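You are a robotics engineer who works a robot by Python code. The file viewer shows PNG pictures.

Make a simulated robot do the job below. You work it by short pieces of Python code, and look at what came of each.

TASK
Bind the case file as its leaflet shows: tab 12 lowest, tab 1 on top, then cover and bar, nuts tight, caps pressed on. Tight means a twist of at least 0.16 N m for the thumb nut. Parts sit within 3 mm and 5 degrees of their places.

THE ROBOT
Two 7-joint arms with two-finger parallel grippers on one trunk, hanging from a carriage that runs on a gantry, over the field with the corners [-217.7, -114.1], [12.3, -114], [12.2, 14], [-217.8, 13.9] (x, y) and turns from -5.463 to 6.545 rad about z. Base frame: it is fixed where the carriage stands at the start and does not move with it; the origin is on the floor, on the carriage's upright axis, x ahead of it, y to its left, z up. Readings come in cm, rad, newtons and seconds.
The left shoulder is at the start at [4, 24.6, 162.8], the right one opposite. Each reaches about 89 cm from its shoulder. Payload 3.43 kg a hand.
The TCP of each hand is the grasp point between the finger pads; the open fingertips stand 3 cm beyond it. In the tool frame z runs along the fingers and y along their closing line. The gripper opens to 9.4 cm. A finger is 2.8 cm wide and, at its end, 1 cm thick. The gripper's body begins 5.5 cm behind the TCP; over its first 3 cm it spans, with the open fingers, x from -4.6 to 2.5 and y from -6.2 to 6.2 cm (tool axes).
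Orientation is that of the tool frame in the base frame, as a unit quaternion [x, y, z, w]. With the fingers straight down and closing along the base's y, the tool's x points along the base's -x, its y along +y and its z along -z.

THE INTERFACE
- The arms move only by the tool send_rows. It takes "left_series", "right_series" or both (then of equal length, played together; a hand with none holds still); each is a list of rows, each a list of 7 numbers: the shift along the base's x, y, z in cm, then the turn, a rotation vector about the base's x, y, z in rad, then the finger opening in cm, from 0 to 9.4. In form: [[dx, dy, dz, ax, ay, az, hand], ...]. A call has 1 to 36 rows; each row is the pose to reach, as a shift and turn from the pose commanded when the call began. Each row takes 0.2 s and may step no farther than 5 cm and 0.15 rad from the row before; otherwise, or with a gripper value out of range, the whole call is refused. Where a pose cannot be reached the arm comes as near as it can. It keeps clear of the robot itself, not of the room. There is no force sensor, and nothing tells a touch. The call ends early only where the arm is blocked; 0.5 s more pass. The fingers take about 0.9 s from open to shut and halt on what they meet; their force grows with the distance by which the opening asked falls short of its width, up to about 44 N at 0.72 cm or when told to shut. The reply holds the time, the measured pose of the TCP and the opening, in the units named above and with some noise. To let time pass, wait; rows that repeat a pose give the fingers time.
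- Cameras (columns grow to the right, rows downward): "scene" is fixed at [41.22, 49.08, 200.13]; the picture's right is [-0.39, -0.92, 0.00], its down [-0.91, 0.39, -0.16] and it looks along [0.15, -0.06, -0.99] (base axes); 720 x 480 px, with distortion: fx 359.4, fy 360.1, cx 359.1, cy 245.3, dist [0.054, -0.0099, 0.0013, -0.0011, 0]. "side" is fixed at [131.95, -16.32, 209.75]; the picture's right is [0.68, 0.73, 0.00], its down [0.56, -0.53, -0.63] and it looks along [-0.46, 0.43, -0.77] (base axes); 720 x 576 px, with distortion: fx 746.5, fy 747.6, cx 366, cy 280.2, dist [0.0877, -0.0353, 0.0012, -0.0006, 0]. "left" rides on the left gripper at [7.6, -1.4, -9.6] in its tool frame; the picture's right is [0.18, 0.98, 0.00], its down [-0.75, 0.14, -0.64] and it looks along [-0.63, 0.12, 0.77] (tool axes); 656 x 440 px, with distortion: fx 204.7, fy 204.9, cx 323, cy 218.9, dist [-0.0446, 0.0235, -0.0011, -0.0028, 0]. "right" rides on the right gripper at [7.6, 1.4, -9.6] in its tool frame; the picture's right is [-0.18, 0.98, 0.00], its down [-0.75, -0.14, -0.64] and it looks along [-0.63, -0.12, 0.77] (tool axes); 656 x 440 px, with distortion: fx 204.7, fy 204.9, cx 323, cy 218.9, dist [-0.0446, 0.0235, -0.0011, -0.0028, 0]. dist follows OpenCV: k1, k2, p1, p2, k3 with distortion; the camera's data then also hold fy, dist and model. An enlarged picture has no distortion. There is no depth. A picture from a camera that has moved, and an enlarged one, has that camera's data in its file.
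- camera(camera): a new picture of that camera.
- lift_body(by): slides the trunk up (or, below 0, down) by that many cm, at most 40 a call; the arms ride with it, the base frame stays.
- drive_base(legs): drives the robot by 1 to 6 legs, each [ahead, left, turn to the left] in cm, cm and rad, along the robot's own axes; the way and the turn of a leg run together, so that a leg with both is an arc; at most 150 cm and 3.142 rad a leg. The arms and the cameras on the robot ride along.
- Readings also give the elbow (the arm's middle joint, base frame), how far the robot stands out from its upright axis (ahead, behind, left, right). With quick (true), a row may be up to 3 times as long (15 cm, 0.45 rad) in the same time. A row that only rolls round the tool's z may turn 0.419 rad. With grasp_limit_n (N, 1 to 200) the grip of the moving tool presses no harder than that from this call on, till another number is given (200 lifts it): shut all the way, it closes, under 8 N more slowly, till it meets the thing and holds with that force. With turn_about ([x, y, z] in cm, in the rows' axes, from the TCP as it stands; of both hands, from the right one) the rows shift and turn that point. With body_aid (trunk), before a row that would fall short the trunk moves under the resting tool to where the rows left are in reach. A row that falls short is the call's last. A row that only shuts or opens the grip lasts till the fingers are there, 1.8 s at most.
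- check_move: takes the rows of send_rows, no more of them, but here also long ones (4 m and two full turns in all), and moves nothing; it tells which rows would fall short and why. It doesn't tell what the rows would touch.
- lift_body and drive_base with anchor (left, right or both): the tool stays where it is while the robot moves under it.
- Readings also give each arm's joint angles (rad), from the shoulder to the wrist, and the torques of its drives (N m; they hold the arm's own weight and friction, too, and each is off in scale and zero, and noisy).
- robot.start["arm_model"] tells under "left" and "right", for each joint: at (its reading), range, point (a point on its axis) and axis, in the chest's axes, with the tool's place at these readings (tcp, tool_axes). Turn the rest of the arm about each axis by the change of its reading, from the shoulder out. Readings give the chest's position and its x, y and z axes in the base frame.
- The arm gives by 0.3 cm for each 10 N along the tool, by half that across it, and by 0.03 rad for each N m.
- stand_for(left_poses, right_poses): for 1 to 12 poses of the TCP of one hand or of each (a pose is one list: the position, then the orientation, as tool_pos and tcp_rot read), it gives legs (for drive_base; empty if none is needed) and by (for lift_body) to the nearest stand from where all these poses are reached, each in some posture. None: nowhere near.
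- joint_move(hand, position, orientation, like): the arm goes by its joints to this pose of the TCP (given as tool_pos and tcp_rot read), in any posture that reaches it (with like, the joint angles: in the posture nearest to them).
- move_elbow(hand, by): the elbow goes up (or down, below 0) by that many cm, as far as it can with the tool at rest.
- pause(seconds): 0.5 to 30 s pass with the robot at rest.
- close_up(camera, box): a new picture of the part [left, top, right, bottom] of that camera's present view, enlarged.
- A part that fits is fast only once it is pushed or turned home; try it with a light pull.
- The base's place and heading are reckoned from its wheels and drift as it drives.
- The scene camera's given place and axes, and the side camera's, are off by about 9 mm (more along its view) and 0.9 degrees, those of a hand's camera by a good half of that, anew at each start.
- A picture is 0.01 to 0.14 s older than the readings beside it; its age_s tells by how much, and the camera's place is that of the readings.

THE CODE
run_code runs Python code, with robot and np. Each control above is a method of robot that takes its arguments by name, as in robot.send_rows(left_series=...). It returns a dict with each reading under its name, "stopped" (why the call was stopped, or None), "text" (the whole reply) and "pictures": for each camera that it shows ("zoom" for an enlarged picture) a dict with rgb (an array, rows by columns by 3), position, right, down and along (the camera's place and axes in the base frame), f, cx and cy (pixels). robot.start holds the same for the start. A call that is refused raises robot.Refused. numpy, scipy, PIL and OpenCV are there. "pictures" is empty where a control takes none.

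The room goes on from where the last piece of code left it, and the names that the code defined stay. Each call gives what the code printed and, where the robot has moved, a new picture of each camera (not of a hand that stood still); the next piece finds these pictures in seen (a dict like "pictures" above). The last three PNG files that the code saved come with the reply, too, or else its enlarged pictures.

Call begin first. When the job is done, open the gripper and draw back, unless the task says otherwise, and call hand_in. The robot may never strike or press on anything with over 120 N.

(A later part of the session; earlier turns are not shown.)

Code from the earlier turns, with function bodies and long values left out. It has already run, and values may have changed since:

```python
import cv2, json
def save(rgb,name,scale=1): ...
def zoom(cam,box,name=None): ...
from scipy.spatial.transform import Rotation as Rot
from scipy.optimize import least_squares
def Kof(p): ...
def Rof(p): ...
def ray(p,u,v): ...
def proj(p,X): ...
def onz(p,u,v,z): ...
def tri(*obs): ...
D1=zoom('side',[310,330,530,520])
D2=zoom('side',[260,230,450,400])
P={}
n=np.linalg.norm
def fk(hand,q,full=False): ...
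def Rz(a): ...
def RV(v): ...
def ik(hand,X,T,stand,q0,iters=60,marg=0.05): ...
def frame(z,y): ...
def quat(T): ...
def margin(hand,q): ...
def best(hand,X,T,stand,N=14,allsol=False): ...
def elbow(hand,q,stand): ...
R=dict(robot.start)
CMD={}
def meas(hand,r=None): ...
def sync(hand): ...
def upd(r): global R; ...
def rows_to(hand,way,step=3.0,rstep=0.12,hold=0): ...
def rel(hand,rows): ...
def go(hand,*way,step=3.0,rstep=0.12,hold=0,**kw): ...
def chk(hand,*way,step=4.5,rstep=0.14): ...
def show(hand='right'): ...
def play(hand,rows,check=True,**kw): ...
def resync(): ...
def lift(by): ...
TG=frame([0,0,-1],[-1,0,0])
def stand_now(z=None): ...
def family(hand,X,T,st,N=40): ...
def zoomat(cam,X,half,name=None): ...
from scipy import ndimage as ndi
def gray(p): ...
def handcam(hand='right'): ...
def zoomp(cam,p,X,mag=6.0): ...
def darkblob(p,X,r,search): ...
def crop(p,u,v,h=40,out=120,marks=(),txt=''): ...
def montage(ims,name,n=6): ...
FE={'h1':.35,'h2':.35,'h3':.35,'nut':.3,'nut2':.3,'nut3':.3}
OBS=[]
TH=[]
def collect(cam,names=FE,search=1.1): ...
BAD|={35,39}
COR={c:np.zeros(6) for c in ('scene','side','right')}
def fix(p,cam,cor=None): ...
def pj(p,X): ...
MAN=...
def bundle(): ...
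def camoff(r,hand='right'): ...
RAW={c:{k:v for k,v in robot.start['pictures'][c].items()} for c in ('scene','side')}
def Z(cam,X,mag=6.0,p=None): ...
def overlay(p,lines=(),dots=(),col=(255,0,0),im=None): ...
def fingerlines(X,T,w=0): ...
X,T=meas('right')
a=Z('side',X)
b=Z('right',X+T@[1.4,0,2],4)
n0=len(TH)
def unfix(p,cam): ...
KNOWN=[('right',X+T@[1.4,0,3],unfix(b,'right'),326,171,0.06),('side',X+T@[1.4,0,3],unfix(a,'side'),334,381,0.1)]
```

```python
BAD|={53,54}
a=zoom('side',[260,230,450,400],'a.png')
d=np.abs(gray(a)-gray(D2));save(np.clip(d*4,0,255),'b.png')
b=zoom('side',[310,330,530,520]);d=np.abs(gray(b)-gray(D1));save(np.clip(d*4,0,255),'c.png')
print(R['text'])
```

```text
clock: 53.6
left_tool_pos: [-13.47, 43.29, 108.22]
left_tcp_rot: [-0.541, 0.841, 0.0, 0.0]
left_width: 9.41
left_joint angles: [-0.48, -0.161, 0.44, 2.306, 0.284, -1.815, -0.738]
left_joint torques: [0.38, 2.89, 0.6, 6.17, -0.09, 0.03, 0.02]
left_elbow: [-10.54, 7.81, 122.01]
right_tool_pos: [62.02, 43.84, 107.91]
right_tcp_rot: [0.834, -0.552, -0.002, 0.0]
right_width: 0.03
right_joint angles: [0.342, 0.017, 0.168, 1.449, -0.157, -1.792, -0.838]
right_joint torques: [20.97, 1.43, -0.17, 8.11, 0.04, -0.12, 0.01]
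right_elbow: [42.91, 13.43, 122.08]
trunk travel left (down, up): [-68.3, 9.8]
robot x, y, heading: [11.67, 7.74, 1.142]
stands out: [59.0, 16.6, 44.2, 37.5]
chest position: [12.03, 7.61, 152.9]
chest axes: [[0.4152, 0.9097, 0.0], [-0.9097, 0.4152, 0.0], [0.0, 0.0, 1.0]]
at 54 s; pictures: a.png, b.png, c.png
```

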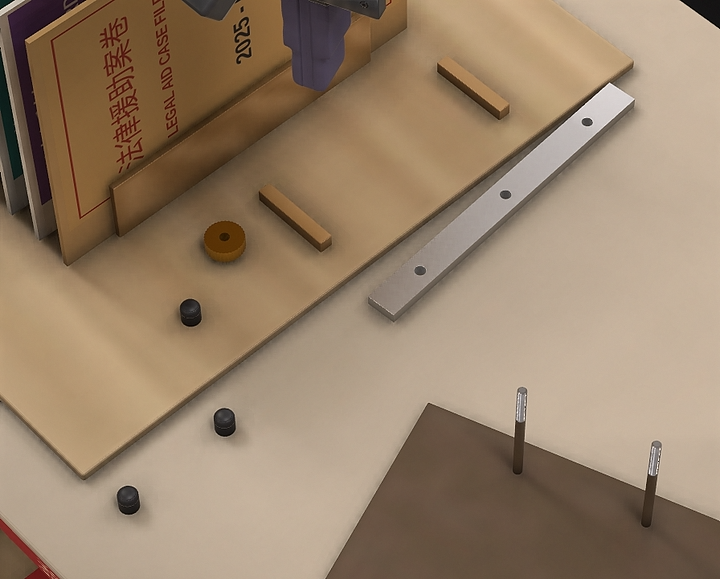

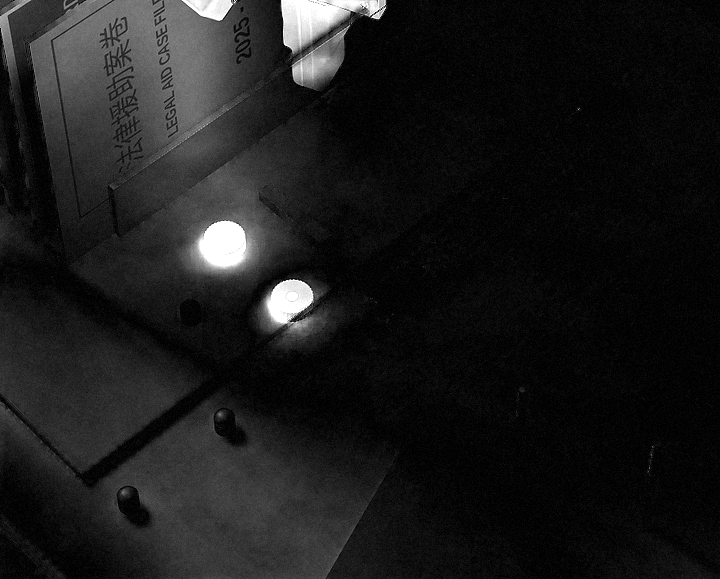

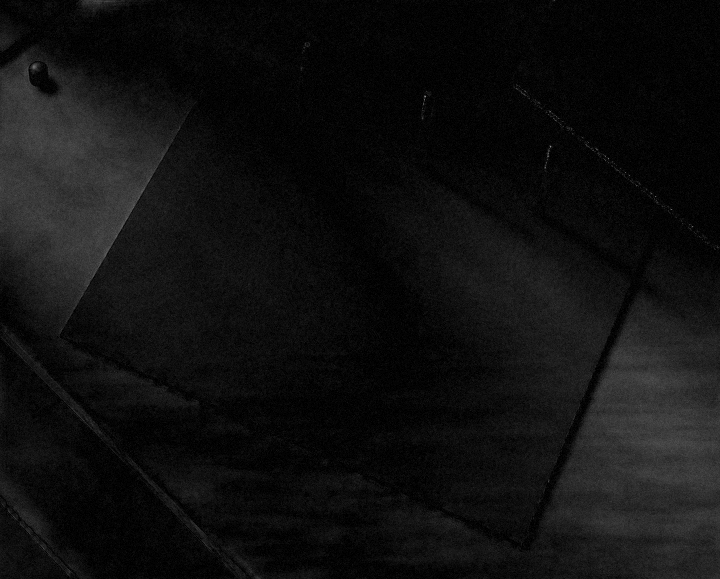

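```python
def bundle(verbose=True):
    obs=[o for i,o in enumerate(OBS) if i not in BAD];allo=obs+MAN
    names=sorted({o[1] for o in allo});cams=['scene','side','right']
    poses=sorted({tuple(o[2]['position']) for o in obs if o[0]=='right'});n1=18+3*len(names)
    def unpack(x):return {c:x[6*i:6*i+6] for i,c in enumerate(cams)},{k:x[18+3*i:21+3*i] for i,k in enumerate(names)},{k:x[n1+3*i:n1+3+3*i] for i,k in enumerate(poses)}
    def res(x,raw=False):
        cor,PP,dd=unpack(x);out=[]
        for i,(cam,k,p,u,v) in enumerate(allo):
            uv,d=pj(fix(p,cam,cor),PP[k]-(dd[tuple(p['position'])] if cam=='right' else 0));e=(uv-[u,v])*d/p['f']
            out.append(e if raw else e/(0.06 if i>=len(obs) else 0.025 if cam=='right' else 0.012))
        for cam,Xk,p,u,v,s in KNOWN:
            uv,d=pj(fix(p,cam,cor),Xk);e=(uv-[u,v])*d/p['f'];out.append(e if raw else e/s)
        if raw:return out
        for c in cams: out.append(cor[c]/([.4]*3+[.008]*3 if c=='right' else [2.5]*3+[.025]*3))
        out.append(x[n1:]/0.08)
        for a,b in [('bA','bB'),('bA','bC'),('bA','bD'),('h1','h3'),('p1t','p3t'),('nut','nut2'),('nut','nut3'),('tray1','tray2'),('covL','covR'),('lastL','lastR')]:
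            out.append([(PP[a][2]-PP[b][2])/0.1])
        return np.concatenate(out)
    x0=np.r_[np.concatenate([COR[c] for c in cams]),np.concatenate([P[k] for k in names]),np.zeros(3*len(poses))]
    s=least_squares(res,x0,loss='soft_l1',x_scale='jac',max_nfev=40);cor,PP,dd=unpack(s.x)
    for o,e in zip(allo+KNOWN,res(s.x,True)):
        if np.linalg.norm(e)>0.04:print(o[0],o[1],e)
    print(np.array(list(dd.values())).T)
    cov=np.linalg.inv(s.jac.T@s.jac);sd_=np.sqrt(np.diag(cov))
    for i,c in enumerate(cams):print(c,cor[c],sd_[6*i:6*i+6])
    for i,k in enumerate(names):print(k,PP[k],PP[k]-P[k])
    return cor,PP
cor,PP=bundle();COR.update(cor);P.update(PP)
print(n(P['bA']-P['bB']),n(P['bB']-P['bC']),n(P['p1t']-P['p2t']),n(P['p3t']-P['p2t']),n(P['h1']-P['h2']),n(P['h3']-P['h2']),n(P['covR']-P['covL']),n(P['lastR']-P['lastL']))
```

```text
scene bC [-0.042  0.001]
side bC [-0.037  0.017]
scene tray1 [-0.182  0.007]
side tray1 [-0.099  0.028]
scene tray2 [-0.05  -0.032]
side tray2 [-0.07  -0.012]
scene covL [-0.059 -0.021]
side covL [-0.071 -0.004]
scene lastR [0.038 0.026]
side lastR [0.052 0.036]
[[-0.01   0.011  0.032 -0.011  0.008 -0.026  0.125 -0.007 -0.032  0.122 -0.067 -0.062]
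 [ 0.022 -0.022  0.002  0.003  0.06   0.06  -0.023 -0.054 -0.001 -0.008 -0.076  0.03 ]
 [-0.007 -0.019 -0.012 -0.007  0.002 -0.017  0.065 -0.035  0.    -0.022  0.011  0.067]]
scene [ 0.136  1.211  1.217  0.001 -0.002 -0.003] [0.321 0.417 0.235 0.004 0.003 0.002]
side [ 0.496  0.966 -0.452  0.003 -0.001  0.004] [0.332 0.398 0.275 0.003 0.002 0.001]
right [ 0.444  0.462 -1.031 -0.003 -0.006  0.005] [0.068 0.093 0.147 0.003 0.002 0.002]
bA [70.034 44.648 80.222] [-0.003  0.031  0.859]
bB [98.572 55.308 80.227] [-0.003 -0.031  0.952]
bC [106.62   33.726  80.243] [-0.026 -0.03   0.785]
bD [78.126 23.09  80.142] [-0.022  0.021  0.806]
covL [ 46.614  64.736 101.709] [ 0.052 -0.099  1.064]
covR [ 46.652  35.253 101.739] [ 0.001 -0.072  0.757]
h1 [61.22  67.729 80.653] [0.034 0.012 1.098]
h2 [61.868 59.441 80.619] [0.02  0.021 1.036]
h3 [62.528 51.14  80.619] [0.007 0.029 0.965]
lastL [ 12.272  64.786 101.577] [ 0.123 -0.076  1.21 ]
lastR [ 12.432  35.119 101.638] [-0.017 -0.017  0.789]
nut [59.195 43.284 81.935] [-0.001  0.036  0.887]
nut2 [30.286 26.088 81.974] [-0.002  0.082  0.817]
nut3 [22.148 29.183 81.967] [-0.005  0.096  0.838]
p1b [77.196 45.23  80.024] [-0.003  0.013  0.899]
p1t [77.225 45.179 88.865] [ 0.009 -0.045  0.875]
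p2b [85.026 48.127 80.145] [-0.003 -0.003  0.913]
p2t [85.024 48.053 88.845] [ 0.011 -0.058  0.879]
p3b [92.815 51.017 80.14 ] [-0.004 -0.018  0.929]
p3t [92.837 50.952 88.876] [ 0.012 -0.07   0.885]
tray1 [59.633 26.104 80.385] [-0.007  0.089  0.695]
tray2 [59.596 73.943 80.333] [ 0.044 -0.019  1.226]
30.464279629738535 23.03429454071922 8.31181700043183 8.333919611608502 8.31401158119934 8.326826136057472 29.483513251454113 29.66730981410736
at 54 s; pictures: none, as the robot has not moved
```

```python
def rect(p,O,a,b,ra,rb,res=0.05):
    A=np.arange(ra[0],ra[1]+1e-9,res);B=np.arange(rb[0],rb[1]+1e-9,res)
    G=np.array(O)+A[None,:,None]*np.array(a)+B[:,None,None]*np.array(b)
    uv,_=pj(p,G)
    return cv2.remap(np.asarray(p['rgb']).astype(np.uint8),uv[...,0].astype(np.float32),uv[...,1].astype(np.float32),cv2.INTER_CUBIC),A,B
from scipy.signal import find_peaks
def rackscan(name=None):
    p=Z('scene',[29.5,50,101.65],2.6)
    im,A,B=rect(p,[0,0,101.65],[1,0,0],[0,-1,0],(9,50),(-67,-33))
    if name:save(im,name)
    out=[]
    for y in (37,50,62):
        g=im[np.abs(-B-y)<1.9].astype(float)[...,:2].mean(2);g=np.median(g,0)
        f=ndi.gaussian_filter1d(g,2)-ndi.gaussian_filter1d(g,8);pk,_=find_peaks(f,height=5,distance=40)
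        print(y,A[pk]);out.append(A[pk])
    return out
o=rackscan('a.png')
p=Z('side',[29.5,50,101.65],3.2);im,A,B=rect(p,[0,0,101.65],[1,0,0],[0,-1,0],(9,50),(-67,-33));save(im,'b.png')
```

```text
37 [12.45 15.25 18.15 21.15 23.85 26.7  29.55 32.45 35.3  38.15 41.   43.85 46.65]
50 [12.45 15.2  18.1  20.95 23.8  26.65 29.5  32.35 35.25 38.1  40.95 43.8  46.65]
62 [12.4  15.2  18.35 20.95 23.8  26.6  29.5  32.35 35.2  38.1  40.95 43.8  46.6 ]
at 54 s; pictures: a.png, b.png
```

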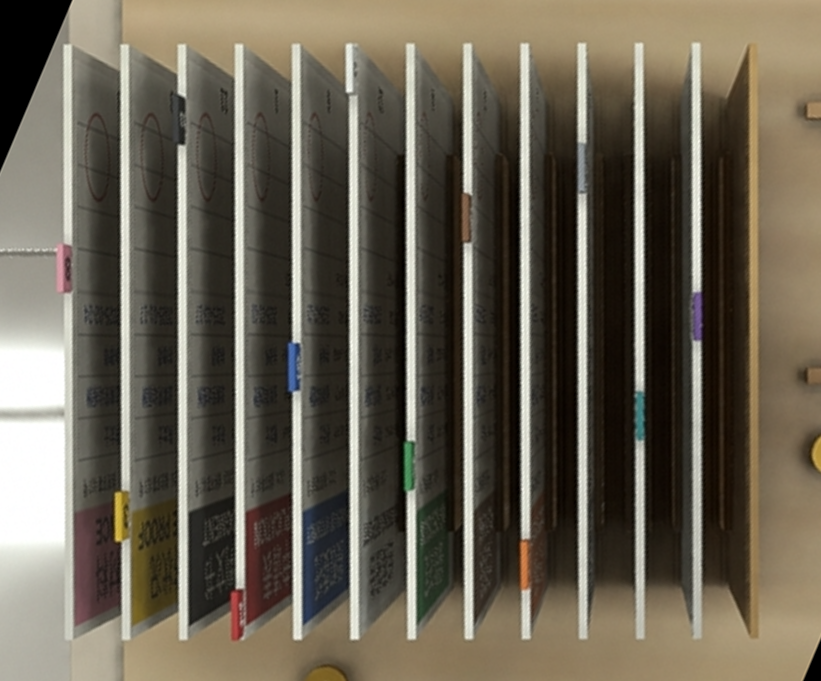

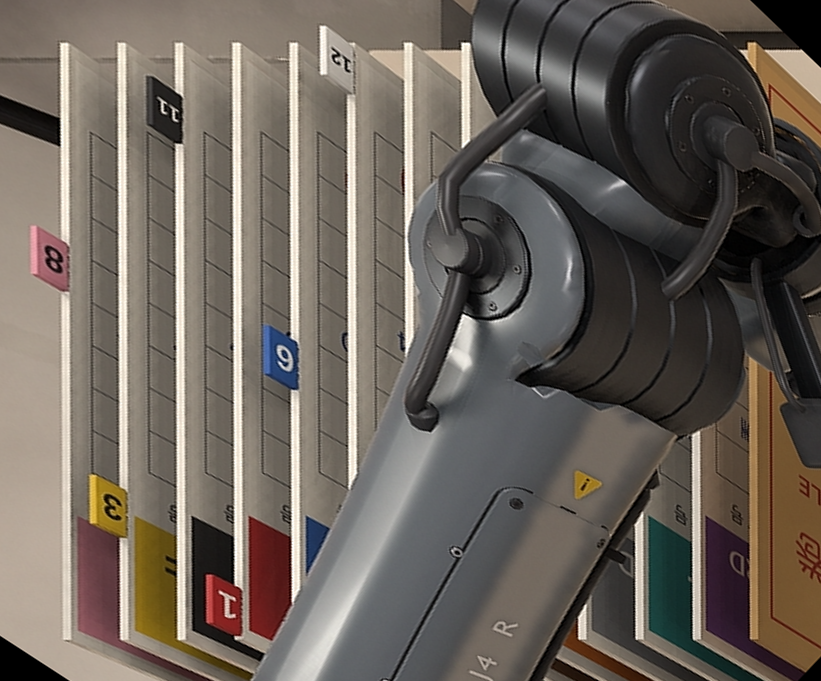

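```python
SX=dict(zip([8,3,11,1,6,12,4,9,2,10,5,7,0],12.38+2.855*np.arange(13)));SY=49.97;SZ=101.72
lift(162.7-R['chest position'][2])
X,T=CMD['right'];print(X)
go('right',([55,52,110],TG),([SX[12],SY,108],TG,1.7));upd(robot.pause(seconds=0.8));show()
def Rx(a):return RV([a,0,0])
th=np.arctan2(*(P['p3t']-P['p1t'])[[1,0]]);eu=np.array([np.cos(th),np.sin(th),0]); ev=np.array([-np.sin(th),np.cos(th),0]);print(np.degrees(th))
TP=frame(ev,[0,0,-1])
x=SX[12]
print(chk('right',([x,SY,101.2],TG),([x,SY,126],TG)))
print(chk('right',([x,SY,101.2],TG),([x,SY,110],TG),([x,SY+4,130],Rx(0.4)@TG)))
print(chk('right',([x,SY,101.2],TG),([x,SY,110],TG),([x,SY+4,130],Rx(0.4)@TG),([62,55,136],Rx(0.9)@TG),([91.6,30.5,146],TP)))
X,T=meas('right');b=Z('right',X+T@[0,0,5],2.5);save(overlay(b,fingerlines(X,T,1.7)+[[[x,40,SZ],[x,64.8,SZ]]]),'a.png')
```

```text
[ 62.   44.  117.8]
right pos [ 26.72  49.94 107.86] cmd [ 26.655  49.97  108.   ] drot [ 0.001 -0.001 -0.006] w 1.73 q [0.311, -0.164, -0.548, 1.171, -0.445, -1.513, 0.588] elbow [34.7, 15.29, 132.17] chest [11.91, 7.65, 162.76] t 60.5
20.293204869276003
every row is in reach
every row is in reach
every row is in reach
at 61 s; pictures: scene, right, left, side, a.png
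```

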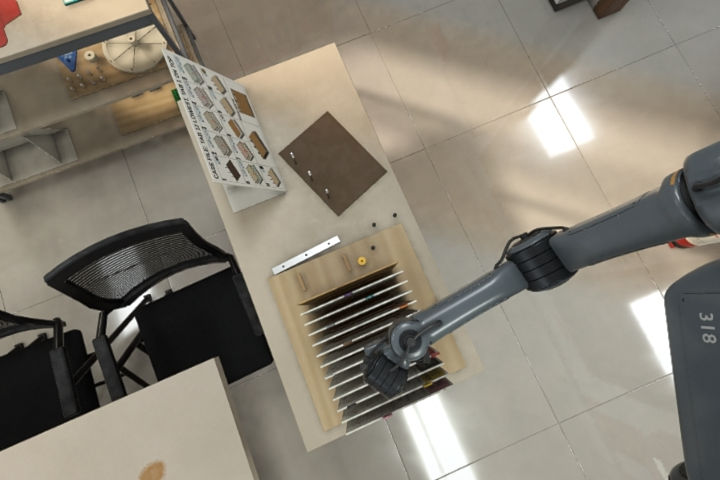

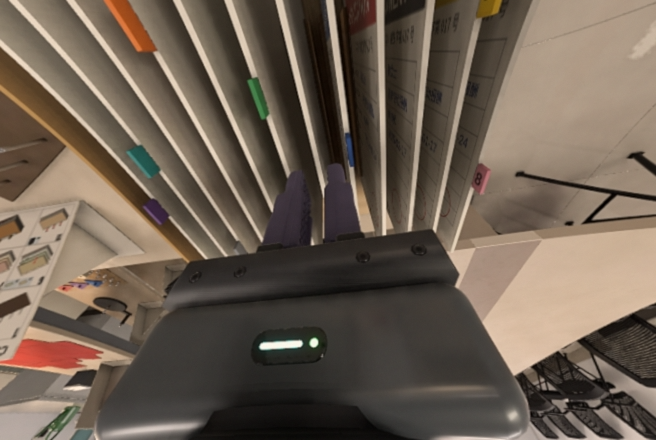

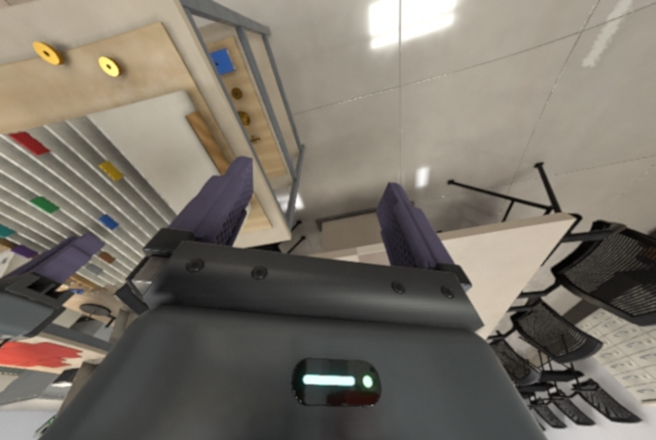

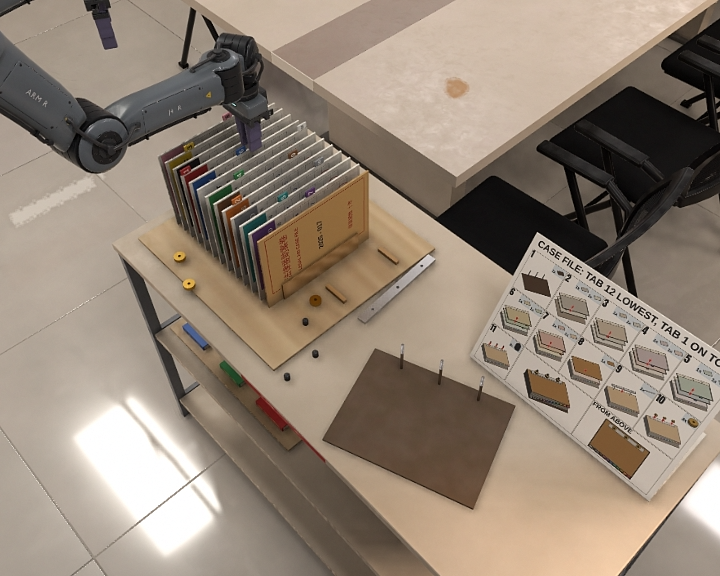

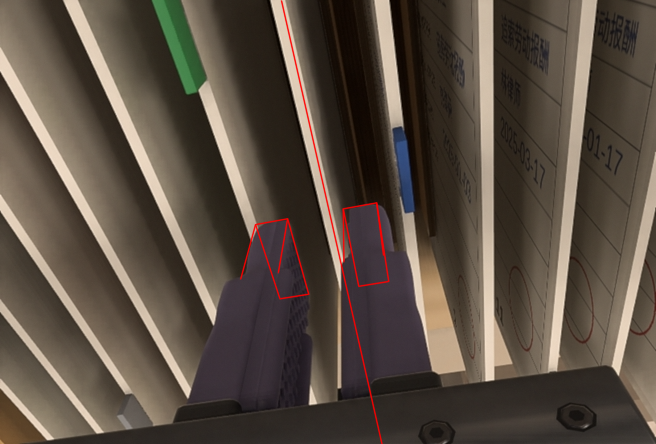

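```python
go('right',([x,SY,110],TG),([x,SY+4,130],Rx(0.4)@TG),([62,55,136],Rx(0.9)@TG),([91.6,30.5,146],TP));upd(robot.pause(seconds=1));show()
lift(-30);show();show('left')
```

```text
right pos [ 91.36  30.42 145.94] cmd [ 91.6  30.5 146. ] drot [ 0.001  0.002 -0.006] w 1.73 q [0.796, 1.206, -1.21, 0.653, 0.983, 1.314, 0.565] elbow [68.64, -1.38, 152.99] chest [11.78, 7.59, 162.82] t 71.7
right pos [ 91.51  30.34 116.13] cmd [ 91.6  30.5 116. ] drot [ 0.001  0.002 -0.006] w 1.73 q [0.794, 1.196, -1.206, 0.635, 1.002, 1.323, 0.585] elbow [68.41, -0.79, 123.39] chest [11.86, 7.57, 133.04] t 76.0
left pos [-13.63  43.35  88.14] cmd [-13.47  43.3   88.06] drot [0. 0. 0.] w 9.41 q [-0.478, -0.164, 0.442, 2.3, 0.283, -1.808, -0.74] elbow [-10.4, 7.95, 101.87] chest [11.86, 7.57, 133.04] t 76.0
at 76 s; pictures: scene, right, left, side
```

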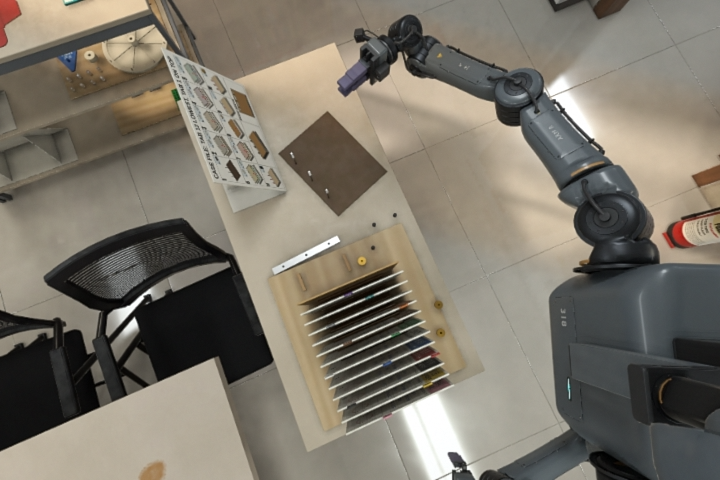

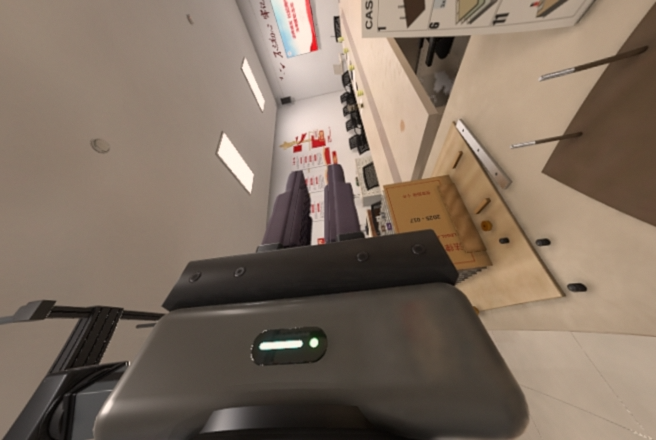

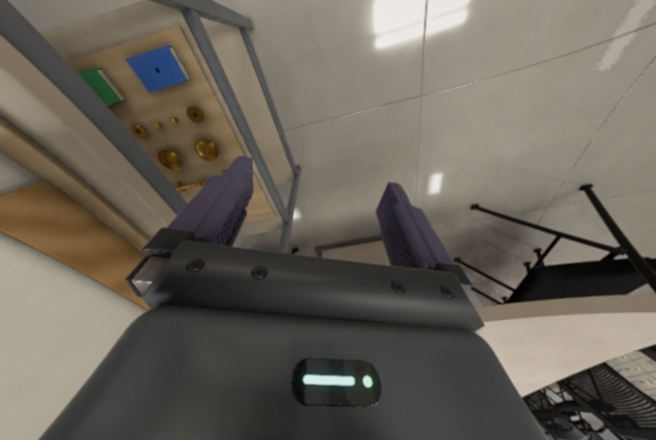

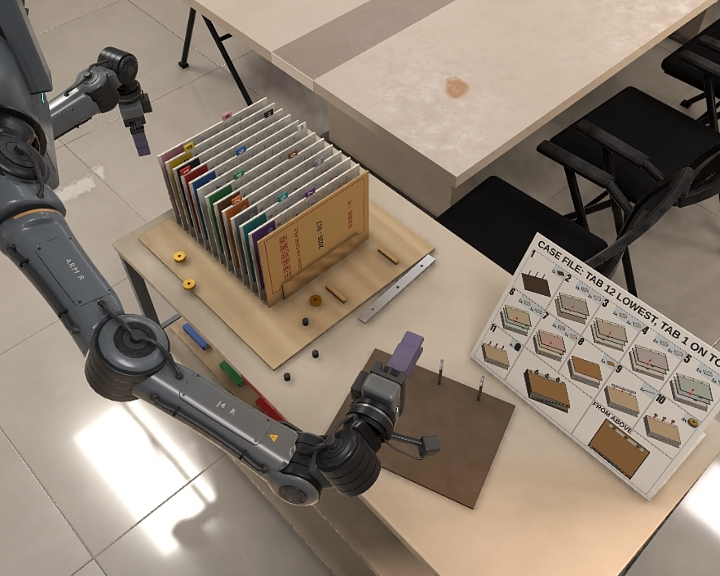

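```python
sc=fix(seen['scene'],'scene');sd=fix(seen['side'],'side')
L,e=tri((sc,569,388),(sd,43,98));c=np.array(R['chest position']);A=np.array(R['chest axes']);print(A@(L-c),e)
def onplane(p,u,v,O,nrm):
    o,d=ray(p,u,v);return o+d*((np.array(O)-o)@nrm)/(d@nrm)
for uv in [(551,295),(553,350),(556,410)]:print(A@(onplane(sc,*uv,L,A[0])-c))
zoom('side',[0,0,200,260],'a.png');zoom('scene',[500,240,720,480],'b.png')
def Ttilt(phi,yaw=0): return Rz(yaw)@RV(-eu*phi)@TP
print(Ttilt(0.2)[:,2])
for z in (100,104,108):
    print(z);family('right',[91.3,31,84.5],Ttilt(0.22),stand_now(z),N=12)
```

```text
[ 8.861  6.031 -9.026] [0.06, 0.06]
[  8.861 -11.77  -13.117]
[  8.861  -0.388 -13.772]
[  8.861  11.437 -14.282]
[-0.34   0.919 -0.199]
100
   0.46 [ 1.563  1.393 -2.102  0.944  0.605  1.166  0.261] [69.402 -4.795 98.351]
   0.83 [ 1.076  1.43  -1.241  0.998 -0.347  1.178 -0.475] [69.061 -6.176 97.242]
   0.05 [ 1.064  0.923 -1.193  0.085  1.411  1.804  1.099] [67.386  9.13  89.962]
104
   0.82 [ 1.188  1.371 -1.705  0.912  0.471  1.19   0.103] [69.257 -4.459 99.974]
   0.81 [ 0.955  1.393 -1.247  0.96  -0.124  1.197 -0.364] [69.032 -5.497 99.67 ]
   0.05 [ 0.979  0.914 -1.241  0.087  1.299  1.697  0.923] [66.853  8.493 92.001]
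   0.82 [ 0.894  1.362 -1.061  0.915 -0.455  1.19  -0.624] [69.087 -4.787 99.122]
   0.43 [ 1.066  1.239 -1.045  0.664 -1.037  1.182 -1.127] [69.509 -0.426 98.803]
108
   0.59 [ 0.97   1.21  -1.617  0.645  0.873  1.236  0.405] [68.812 -0.618 99.47 ]
   0.78 [ 0.909  1.324 -1.366  0.866  0.236  1.222 -0.136] [ 68.966  -3.903 101.578]
   0.38 [ 1.142  1.116 -1.244  0.433 -1.086  1.32  -1.272] [ 69.215   3.782 101.612]
   0.78 [ 0.844  1.326 -1.189  0.879 -0.076  1.223 -0.385] [ 68.919  -4.164 101.541]
   0.79 [ 0.835  1.295 -1.049  0.827 -0.444  1.221 -0.682] [ 68.977  -3.3   101.214]
   0.06 [ 1.022  0.74   2.09   0.216 -1.159 -1.946 -2.422] [66.405  7.925 94.595]
at 76 s; pictures: a.png, b.png
```

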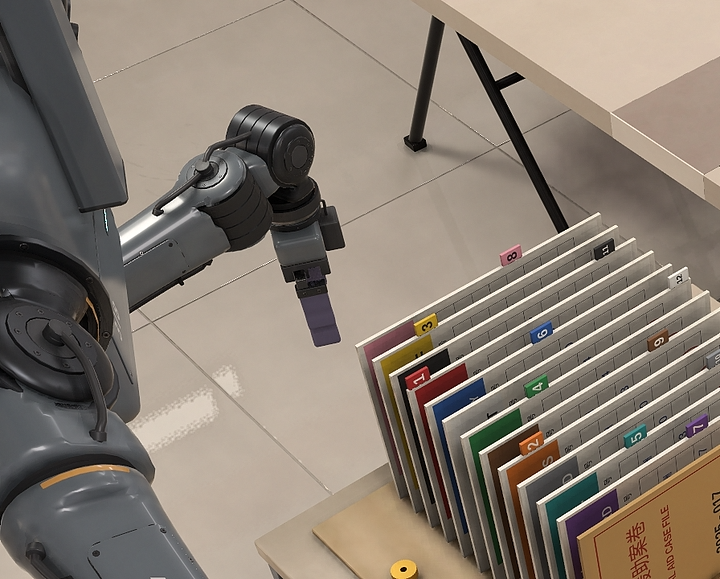

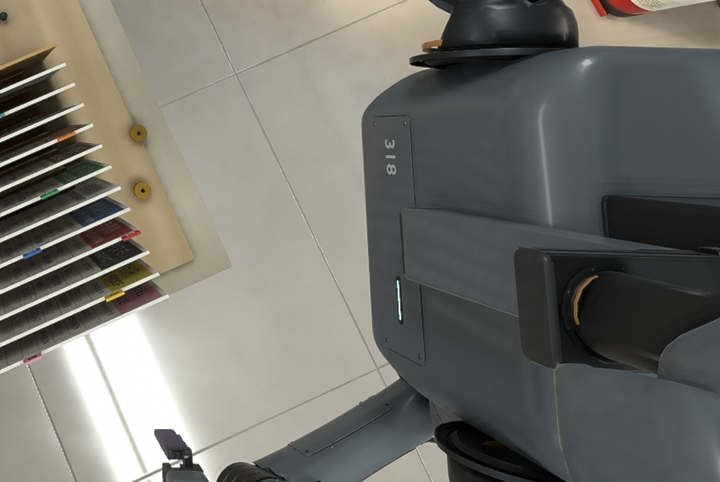

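```python
go('right',([91.6,30.5,121],TP));lift(106-R['chest position'][2]);show()
go('right',([91.3,31,87],Ttilt(0.2),0.4),step=1.5);upd(robot.pause(seconds=1));show()
X,T=meas('right')
a=Z('side',X-T[:,2]*5,4);b=Z('scene',X-T[:,2]*5,5)
box=[X+T@np.array(c) for c in [[2.5,-5,-5.5],[2.5,5,-5.5],[-4.6,5,-5.5],[-4.6,-5,-5.5],[2.5,-5,-5.5]]]
save(overlay(a,fingerlines(X,T,.4)+[box]),'a.png');save(overlay(b,fingerlines(X,T,.4)+[box]),'b.png')
```

```text
right pos [91.52 30.44 94.07] cmd [91.6  30.5  93.97] drot [ 0.001  0.003 -0.005] w 1.73 q [1.005, 1.307, -1.445, 0.759, 1.021, 1.23, 0.649] elbow [69.04, -2.88, 99.51] chest [11.94, 7.6, 105.69] t 80.8
right pos [91.09 30.88 87.08] cmd [91.3 31.  87. ] drot [ 0.002  0.006 -0.002] w 0.39 q [1.192, 1.285, -1.862, 0.738, 0.983, 1.168, 0.541] elbow [69.58, -2.01, 100.34] chest [11.94, 7.6, 105.69] t 83.2
at 83 s; pictures: scene, right, left, side, a.png, b.png
```

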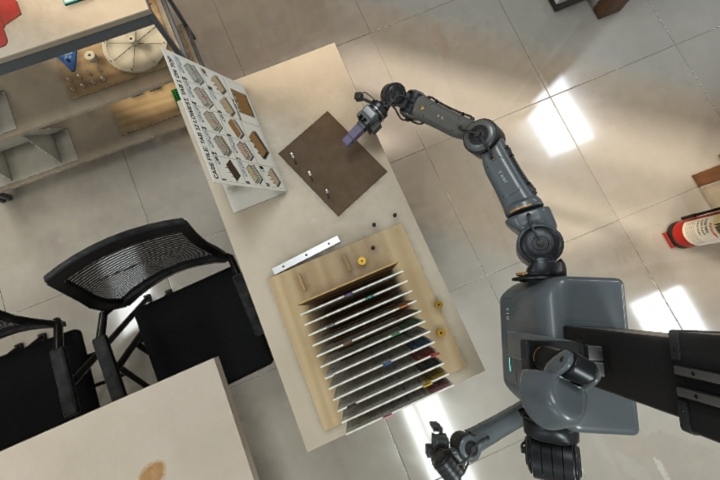

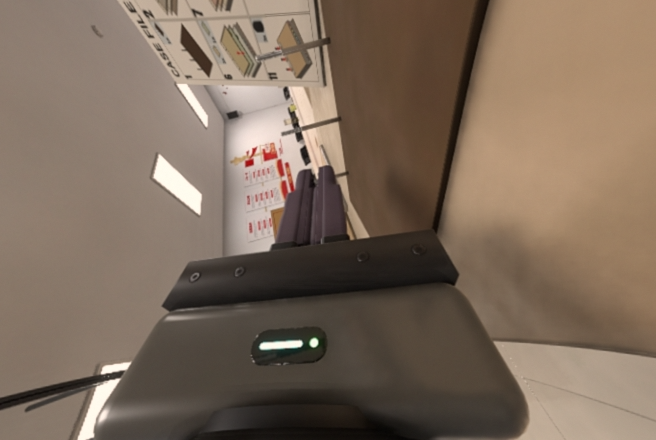

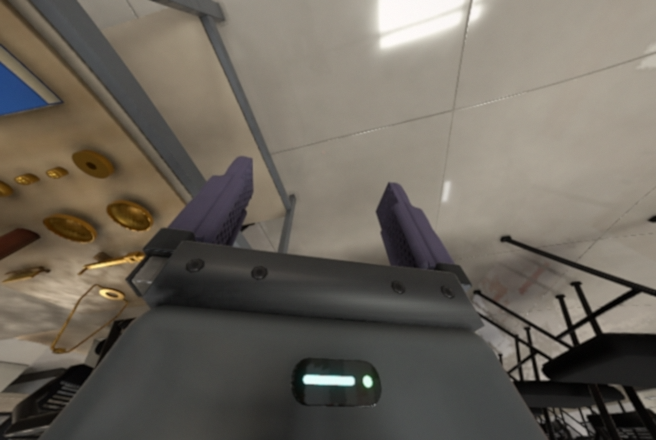

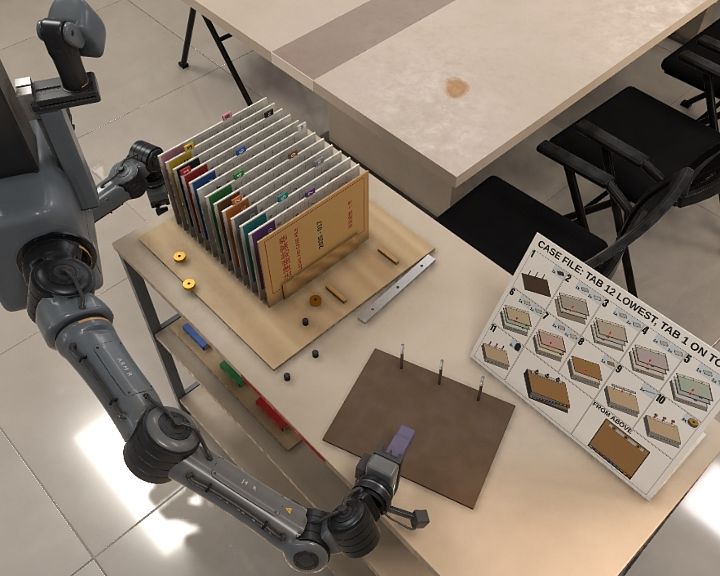

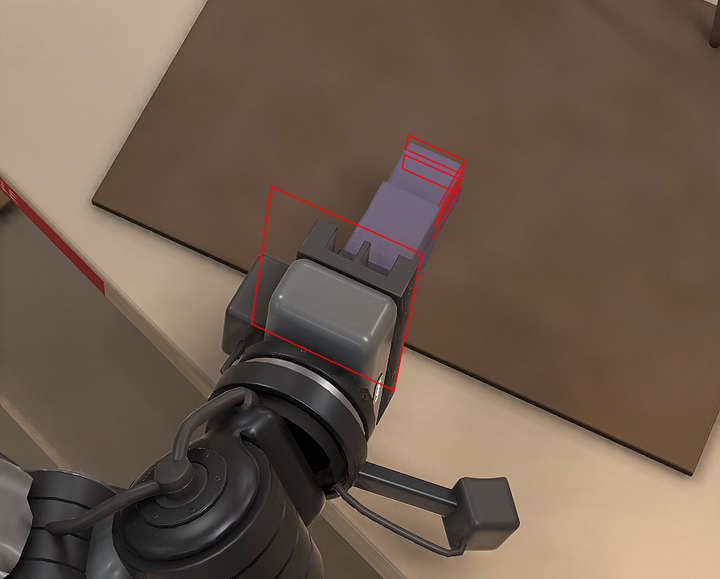

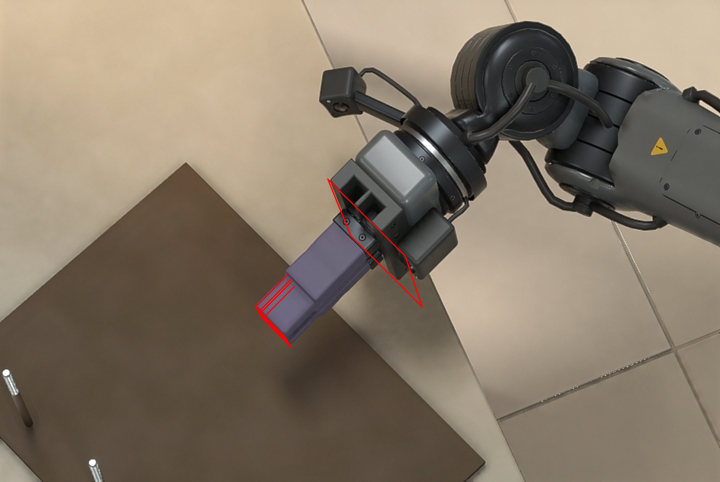

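```python
def wait(s=0.8): return upd(robot.pause(seconds=s))
def to_rack(k,dx=0.08):
    x=SX[k]+dx
    X,T=CMD['right']
    go('right',([91.6,29,R['chest position'][2]-12],TP,1.7))
    lift(162.7-R['chest position'][2])
    go('right',([62,55,136],Rx(0.9)@TG),([x,SY+4,128],Rx(0.4)@TG),([x,SY,108],TG,1.7),step=4,rstep=0.14);wait()
def rackview(k,name='a.png'):
    x=SX[k];X,T=meas('right');b=Z('right',X+T@[0,0,5],2.5)
    save(overlay(b,fingerlines(X,T,R['right_width'])+[[[x,40,SZ],[x,64.8,SZ]]]),name)
to_rack(12);show()
go('right',([SX[12]+0.08,SY,104.2],TG),step=1.5);wait(0.5);rackview(12);show()
```

```text
right pos [ 26.67  49.77 108.17] cmd [ 26.735  49.97  108.   ] drot [ 0.001  0.001 -0.006] w 1.73 q [1.103, -0.066, -1.812, 0.983, -1.136, -0.276, 2.192] elbow [43.24, 30.35, 146.42] chest [11.92, 7.66, 162.6] t 99.5
right pos [ 26.57  49.83 104.23] cmd [ 26.735  49.97  104.2  ] drot [ 0.001  0.001 -0.006] w 1.73 q [1.035, -0.126, -1.848, 0.82, -1.056, -0.253, 2.101] elbow [40.88, 29.73, 145.15] chest [11.92, 7.66, 162.6] t 101.0
at 101 s; pictures: scene, right, left, side, a.png
```

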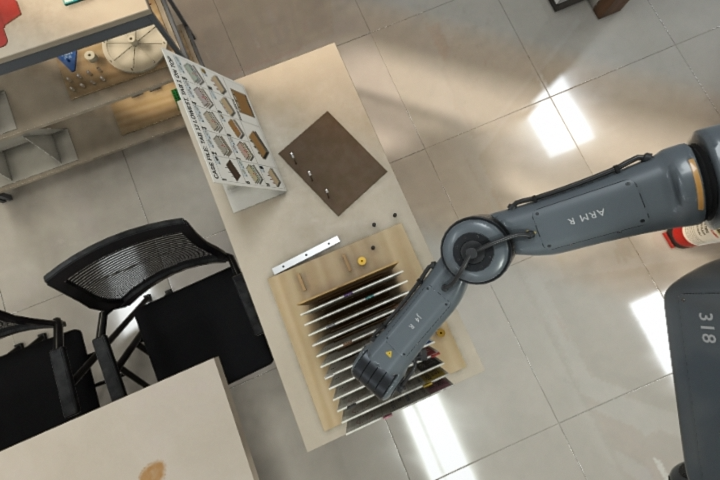

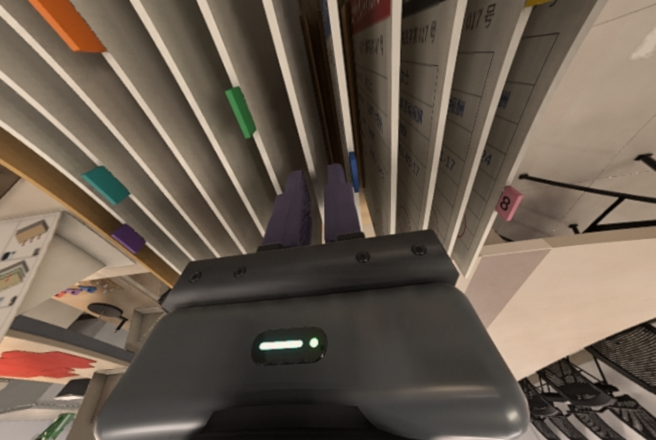

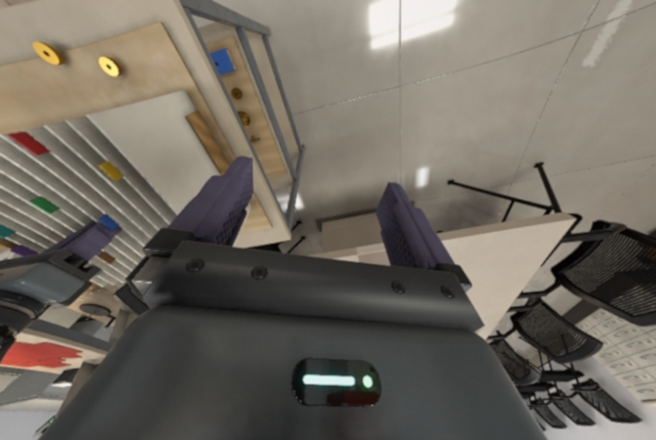

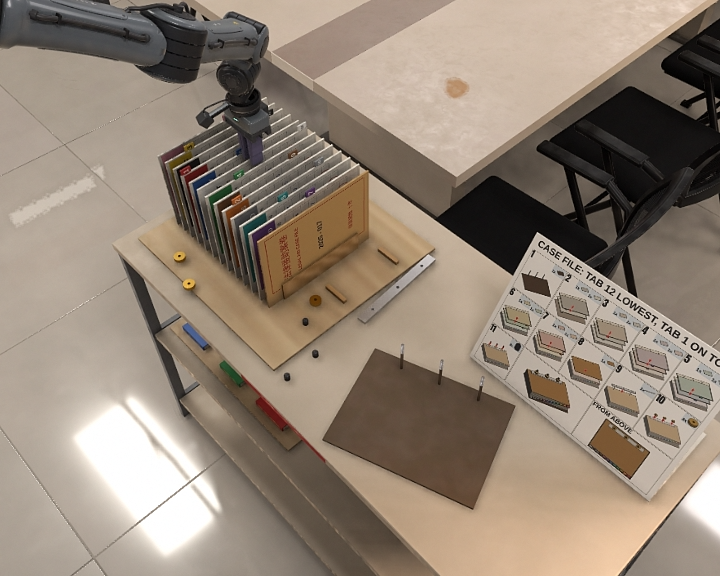

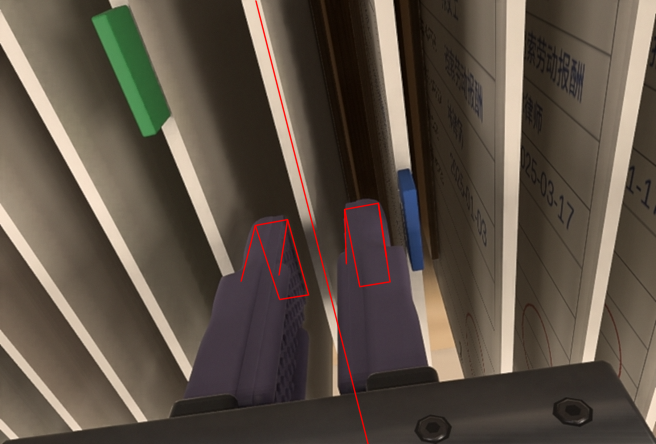

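```python
az=np.radians(10.5);tl=np.radians(40)
RN=np.array([[-np.sin(az),np.cos(az),0],[-np.cos(tl)*np.cos(az),-np.cos(tl)*np.sin(az),-np.sin(tl)],[-np.sin(tl)*np.cos(az),-np.sin(tl)*np.sin(az),np.cos(tl)]])
TOFF=np.zeros(3)
def toolcam(p):
    q=dict(p);q['position']=np.array([7.6,1.41,-9.6]);q['right'],q['down'],q['along']=RN
    q=fix(q,'right');q['position']=q['position']+TOFF;return q
HRAW=robot.start['pictures']['right']
def ZT(Xt,mag=3.0):
    return toolcam(zoomp('right',toolcam(HRAW),Xt,mag))
p=ZT([1.4,0,2],5)
im,A,B=rect(p,[1.4,0,0],[0,1,0],[0,0,-1],(-3,3),(-4,2),0.01)
for yy in (-.865,0,.865): cv2.line(im,(int((yy+3)*100),0),(int((yy+3)*100),600),(255,0,0),1)
cv2.line(im,(0,100),(600,100),(255,0,0),1)
save(np.clip(im.astype(float)*1.6,0,255),'a.png')
def sheet_off(name=None):
    X,T=meas('right');p=ZT([3,0,3],2)
    im,A,B=rect(p,[0,0,X[2]-SZ],[0,1,0],[-1,0,0],(-4,4),(-9,-2),0.02)
    if name:save(im,name)
    ys=[];xs=[]
    for i in range(5,len(B)-5,10):
        g=im[i-4:i+5].astype(float).mean((0,2));f=ndi.uniform_filter1d(g,20)*2-ndi.uniform_filter1d(g,40)*2
        m=np.abs(A)<1.0;j=np.argmax(np.where(m,f,-1e9))
        if f[j]>15: ys.append(A[j]);xs.append(-B[i])
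    xs=np.array(xs);ys=np.array(ys)
    s=least_squares(lambda c:c[0]+c[1]*xs-ys,[np.median(ys),0],loss='cauchy',f_scale=0.03)
    return s.x,len(xs),np.median(np.abs(s.fun))
print(sheet_off('b.png'))
```

```text
(array([-0.15 , -0.008]), 34, np.float64(0.004941026562765294))
at 101 s; pictures: a.png, b.png
```

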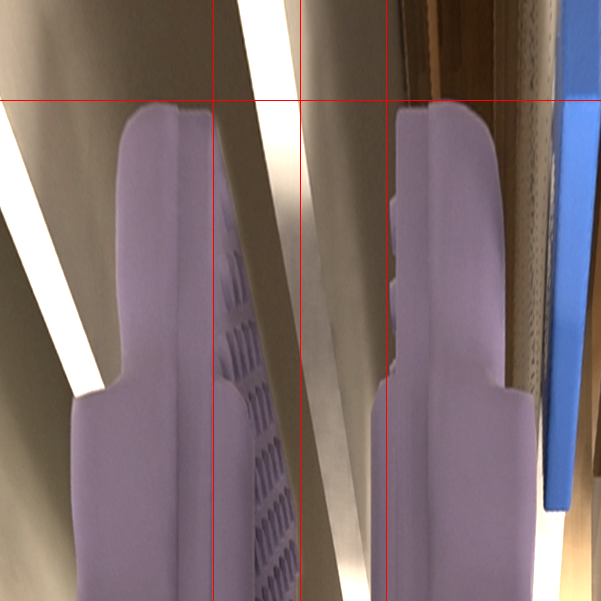

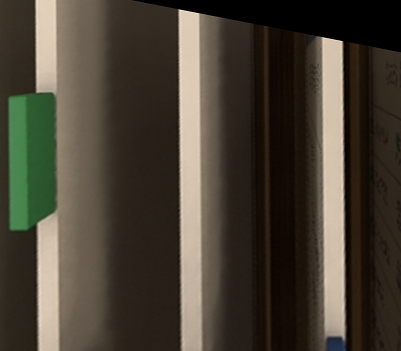

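```python
x=CMD['right'][0][0]+0.15
go('right',([x,SY,104.2],TG),([x,SY,101.2],TG),step=1.0);wait(0.5);print(sheet_off());show()
go('right',(None,None,0.0),hold=2);show();print(sheet_off())
go('right',([x,SY,110],TG),step=1.5);show();print(R['right_joint torques'])
```

```text
(array([ 0.078, -0.008]), 33, np.float64(0.004819356422600438))
right pos [ 26.79  49.97 101.16] cmd [ 26.885  49.97  101.2  ] drot [ 0.001  0.001 -0.006] w 1.73 q [0.977, -0.19, -1.881, 0.644, -0.993, -0.209, 2.012] elbow [38.36, 29.17, 143.44] chest [11.92, 7.66, 162.6] t 102.7
right pos [ 26.8   49.98 101.16] cmd [ 26.885  49.97  101.2  ] drot [0.001 0.001 0.   ] w 0.8 q [0.977, -0.19, -1.881, 0.644, -0.993, -0.209, 2.011] elbow [38.36, 29.17, 143.44] chest [11.92, 7.66, 162.6] t 103.8
(array([0., 0.]), 33, np.float64(3.004598895566937e-14))
right pos [ 26.81  49.86 110.06] cmd [ 26.885  49.97  110.   ] drot [ 0.001  0.001 -0.004] w 0.8 q [1.115, -0.038, -1.765, 1.038, -1.183, -0.305, 2.21] elbow [44.52, 30.38, 147.6] chest [11.91, 7.6, 162.91] t 105.4
[25.41, -2.85, 7.29, 1.78, 0.07, -0.03, 0.0]
at 105 s; pictures: scene, right, side, 240_zoom.png, 243_zoom.png
```

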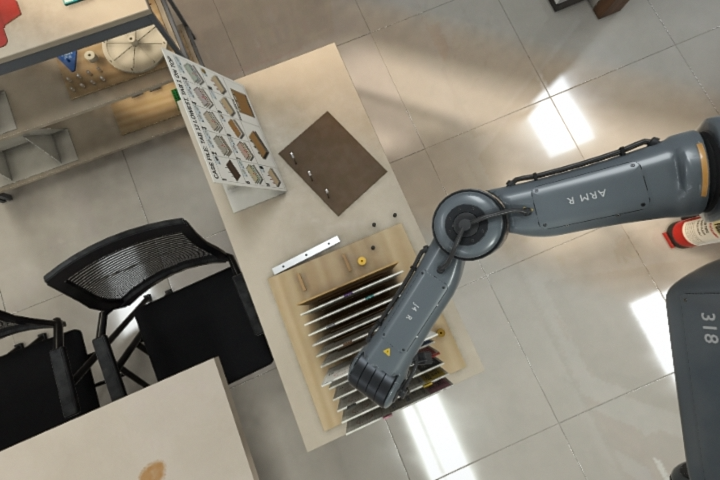

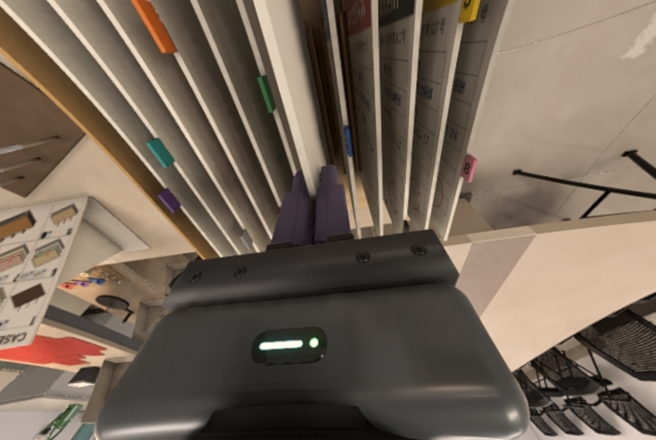

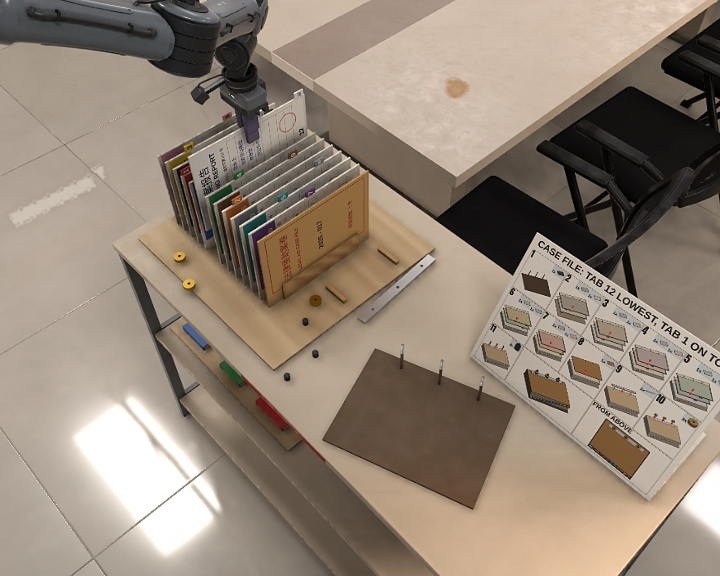

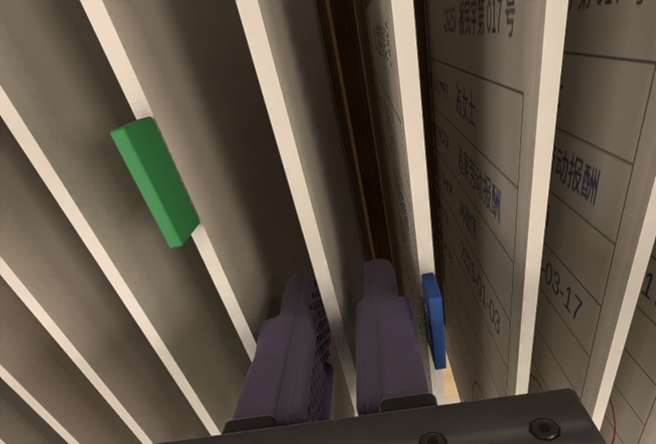

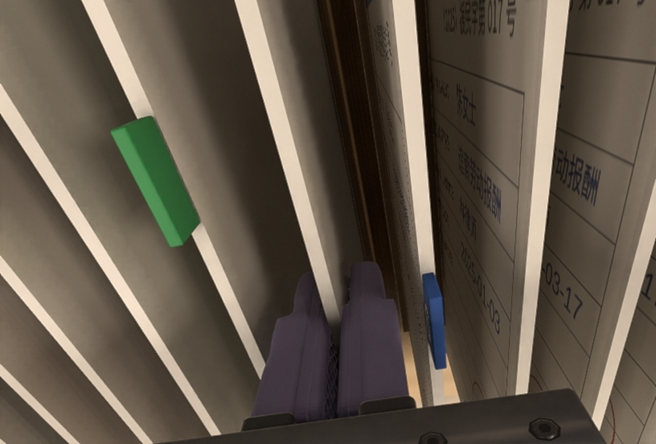

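```python
p=ZT([1.4,0,1],6);save(np.clip(p['rgb'].astype(float)*1.8,0,255),'a.png')
im,A,B=rect(p,[1.4,0,0],[0,1,0],[0,0,-1],(-3,3),(-4,3),0.01)
for yy in (-.4,0,.4): cv2.line(im,(int((yy+3)*100),0),(int((yy+3)*100),700),(255,0,0),1)
save(np.clip(im.astype(float)*1.6,0,255),'b.png')
X,T=meas('right');a=Z('side',X,6);save(a['rgb'],'c.png')
```

```text
at 105 s; pictures: a.png, b.png, c.png
```

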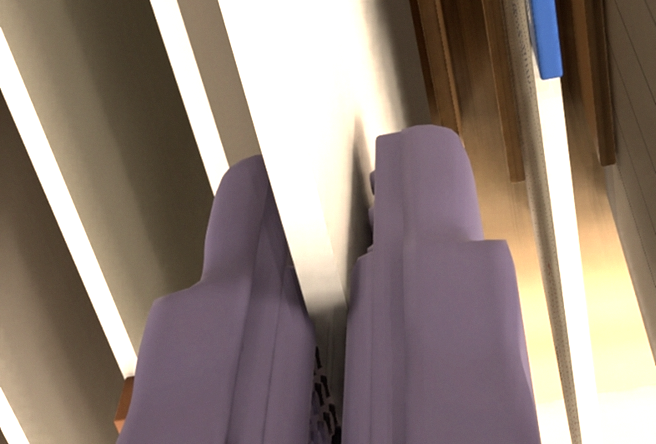

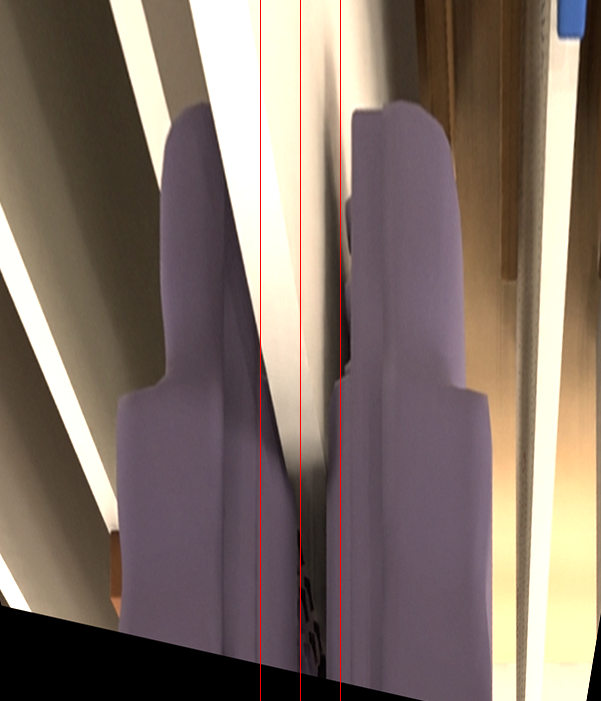

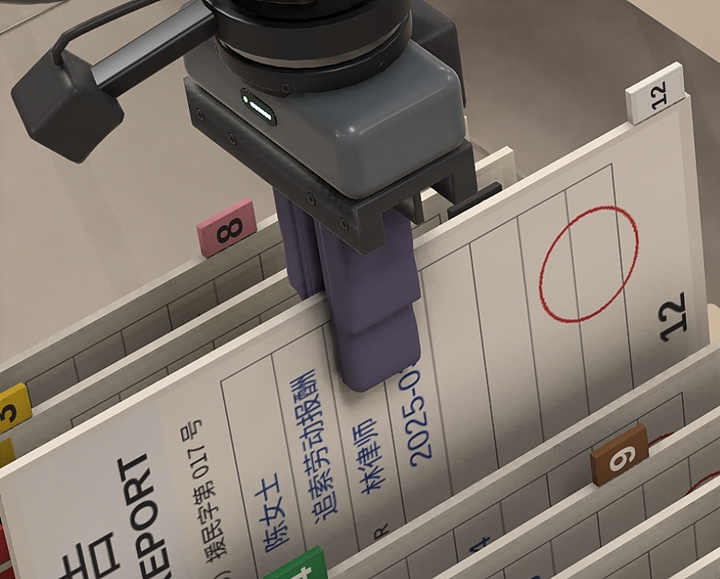

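```python
go('right',([x,SY+4,131.5],Rx(0.4)@TG),step=2,rstep=0.06);wait(0.5);show()
X,T=meas('right');a=Z('side',X+T@[0,0,12],2.5);save(a['rgb'],'a.png')
a=Z('side',X+T@[0,0,19],6);save(a['rgb'],'b.png')
```

```text
right pos [ 26.75  53.79 131.56] cmd [ 26.885  53.97  131.5  ] drot [-0.001 -0.003  0.002] w 0.8 q [1.463, 0.162, -1.627, 1.674, -1.306, -0.463, 2.592] elbow [52.17, 30.61, 158.75] chest [11.91, 7.63, 162.59] t 108.6
at 109 s; pictures: scene, right, side, a.png, b.png
```

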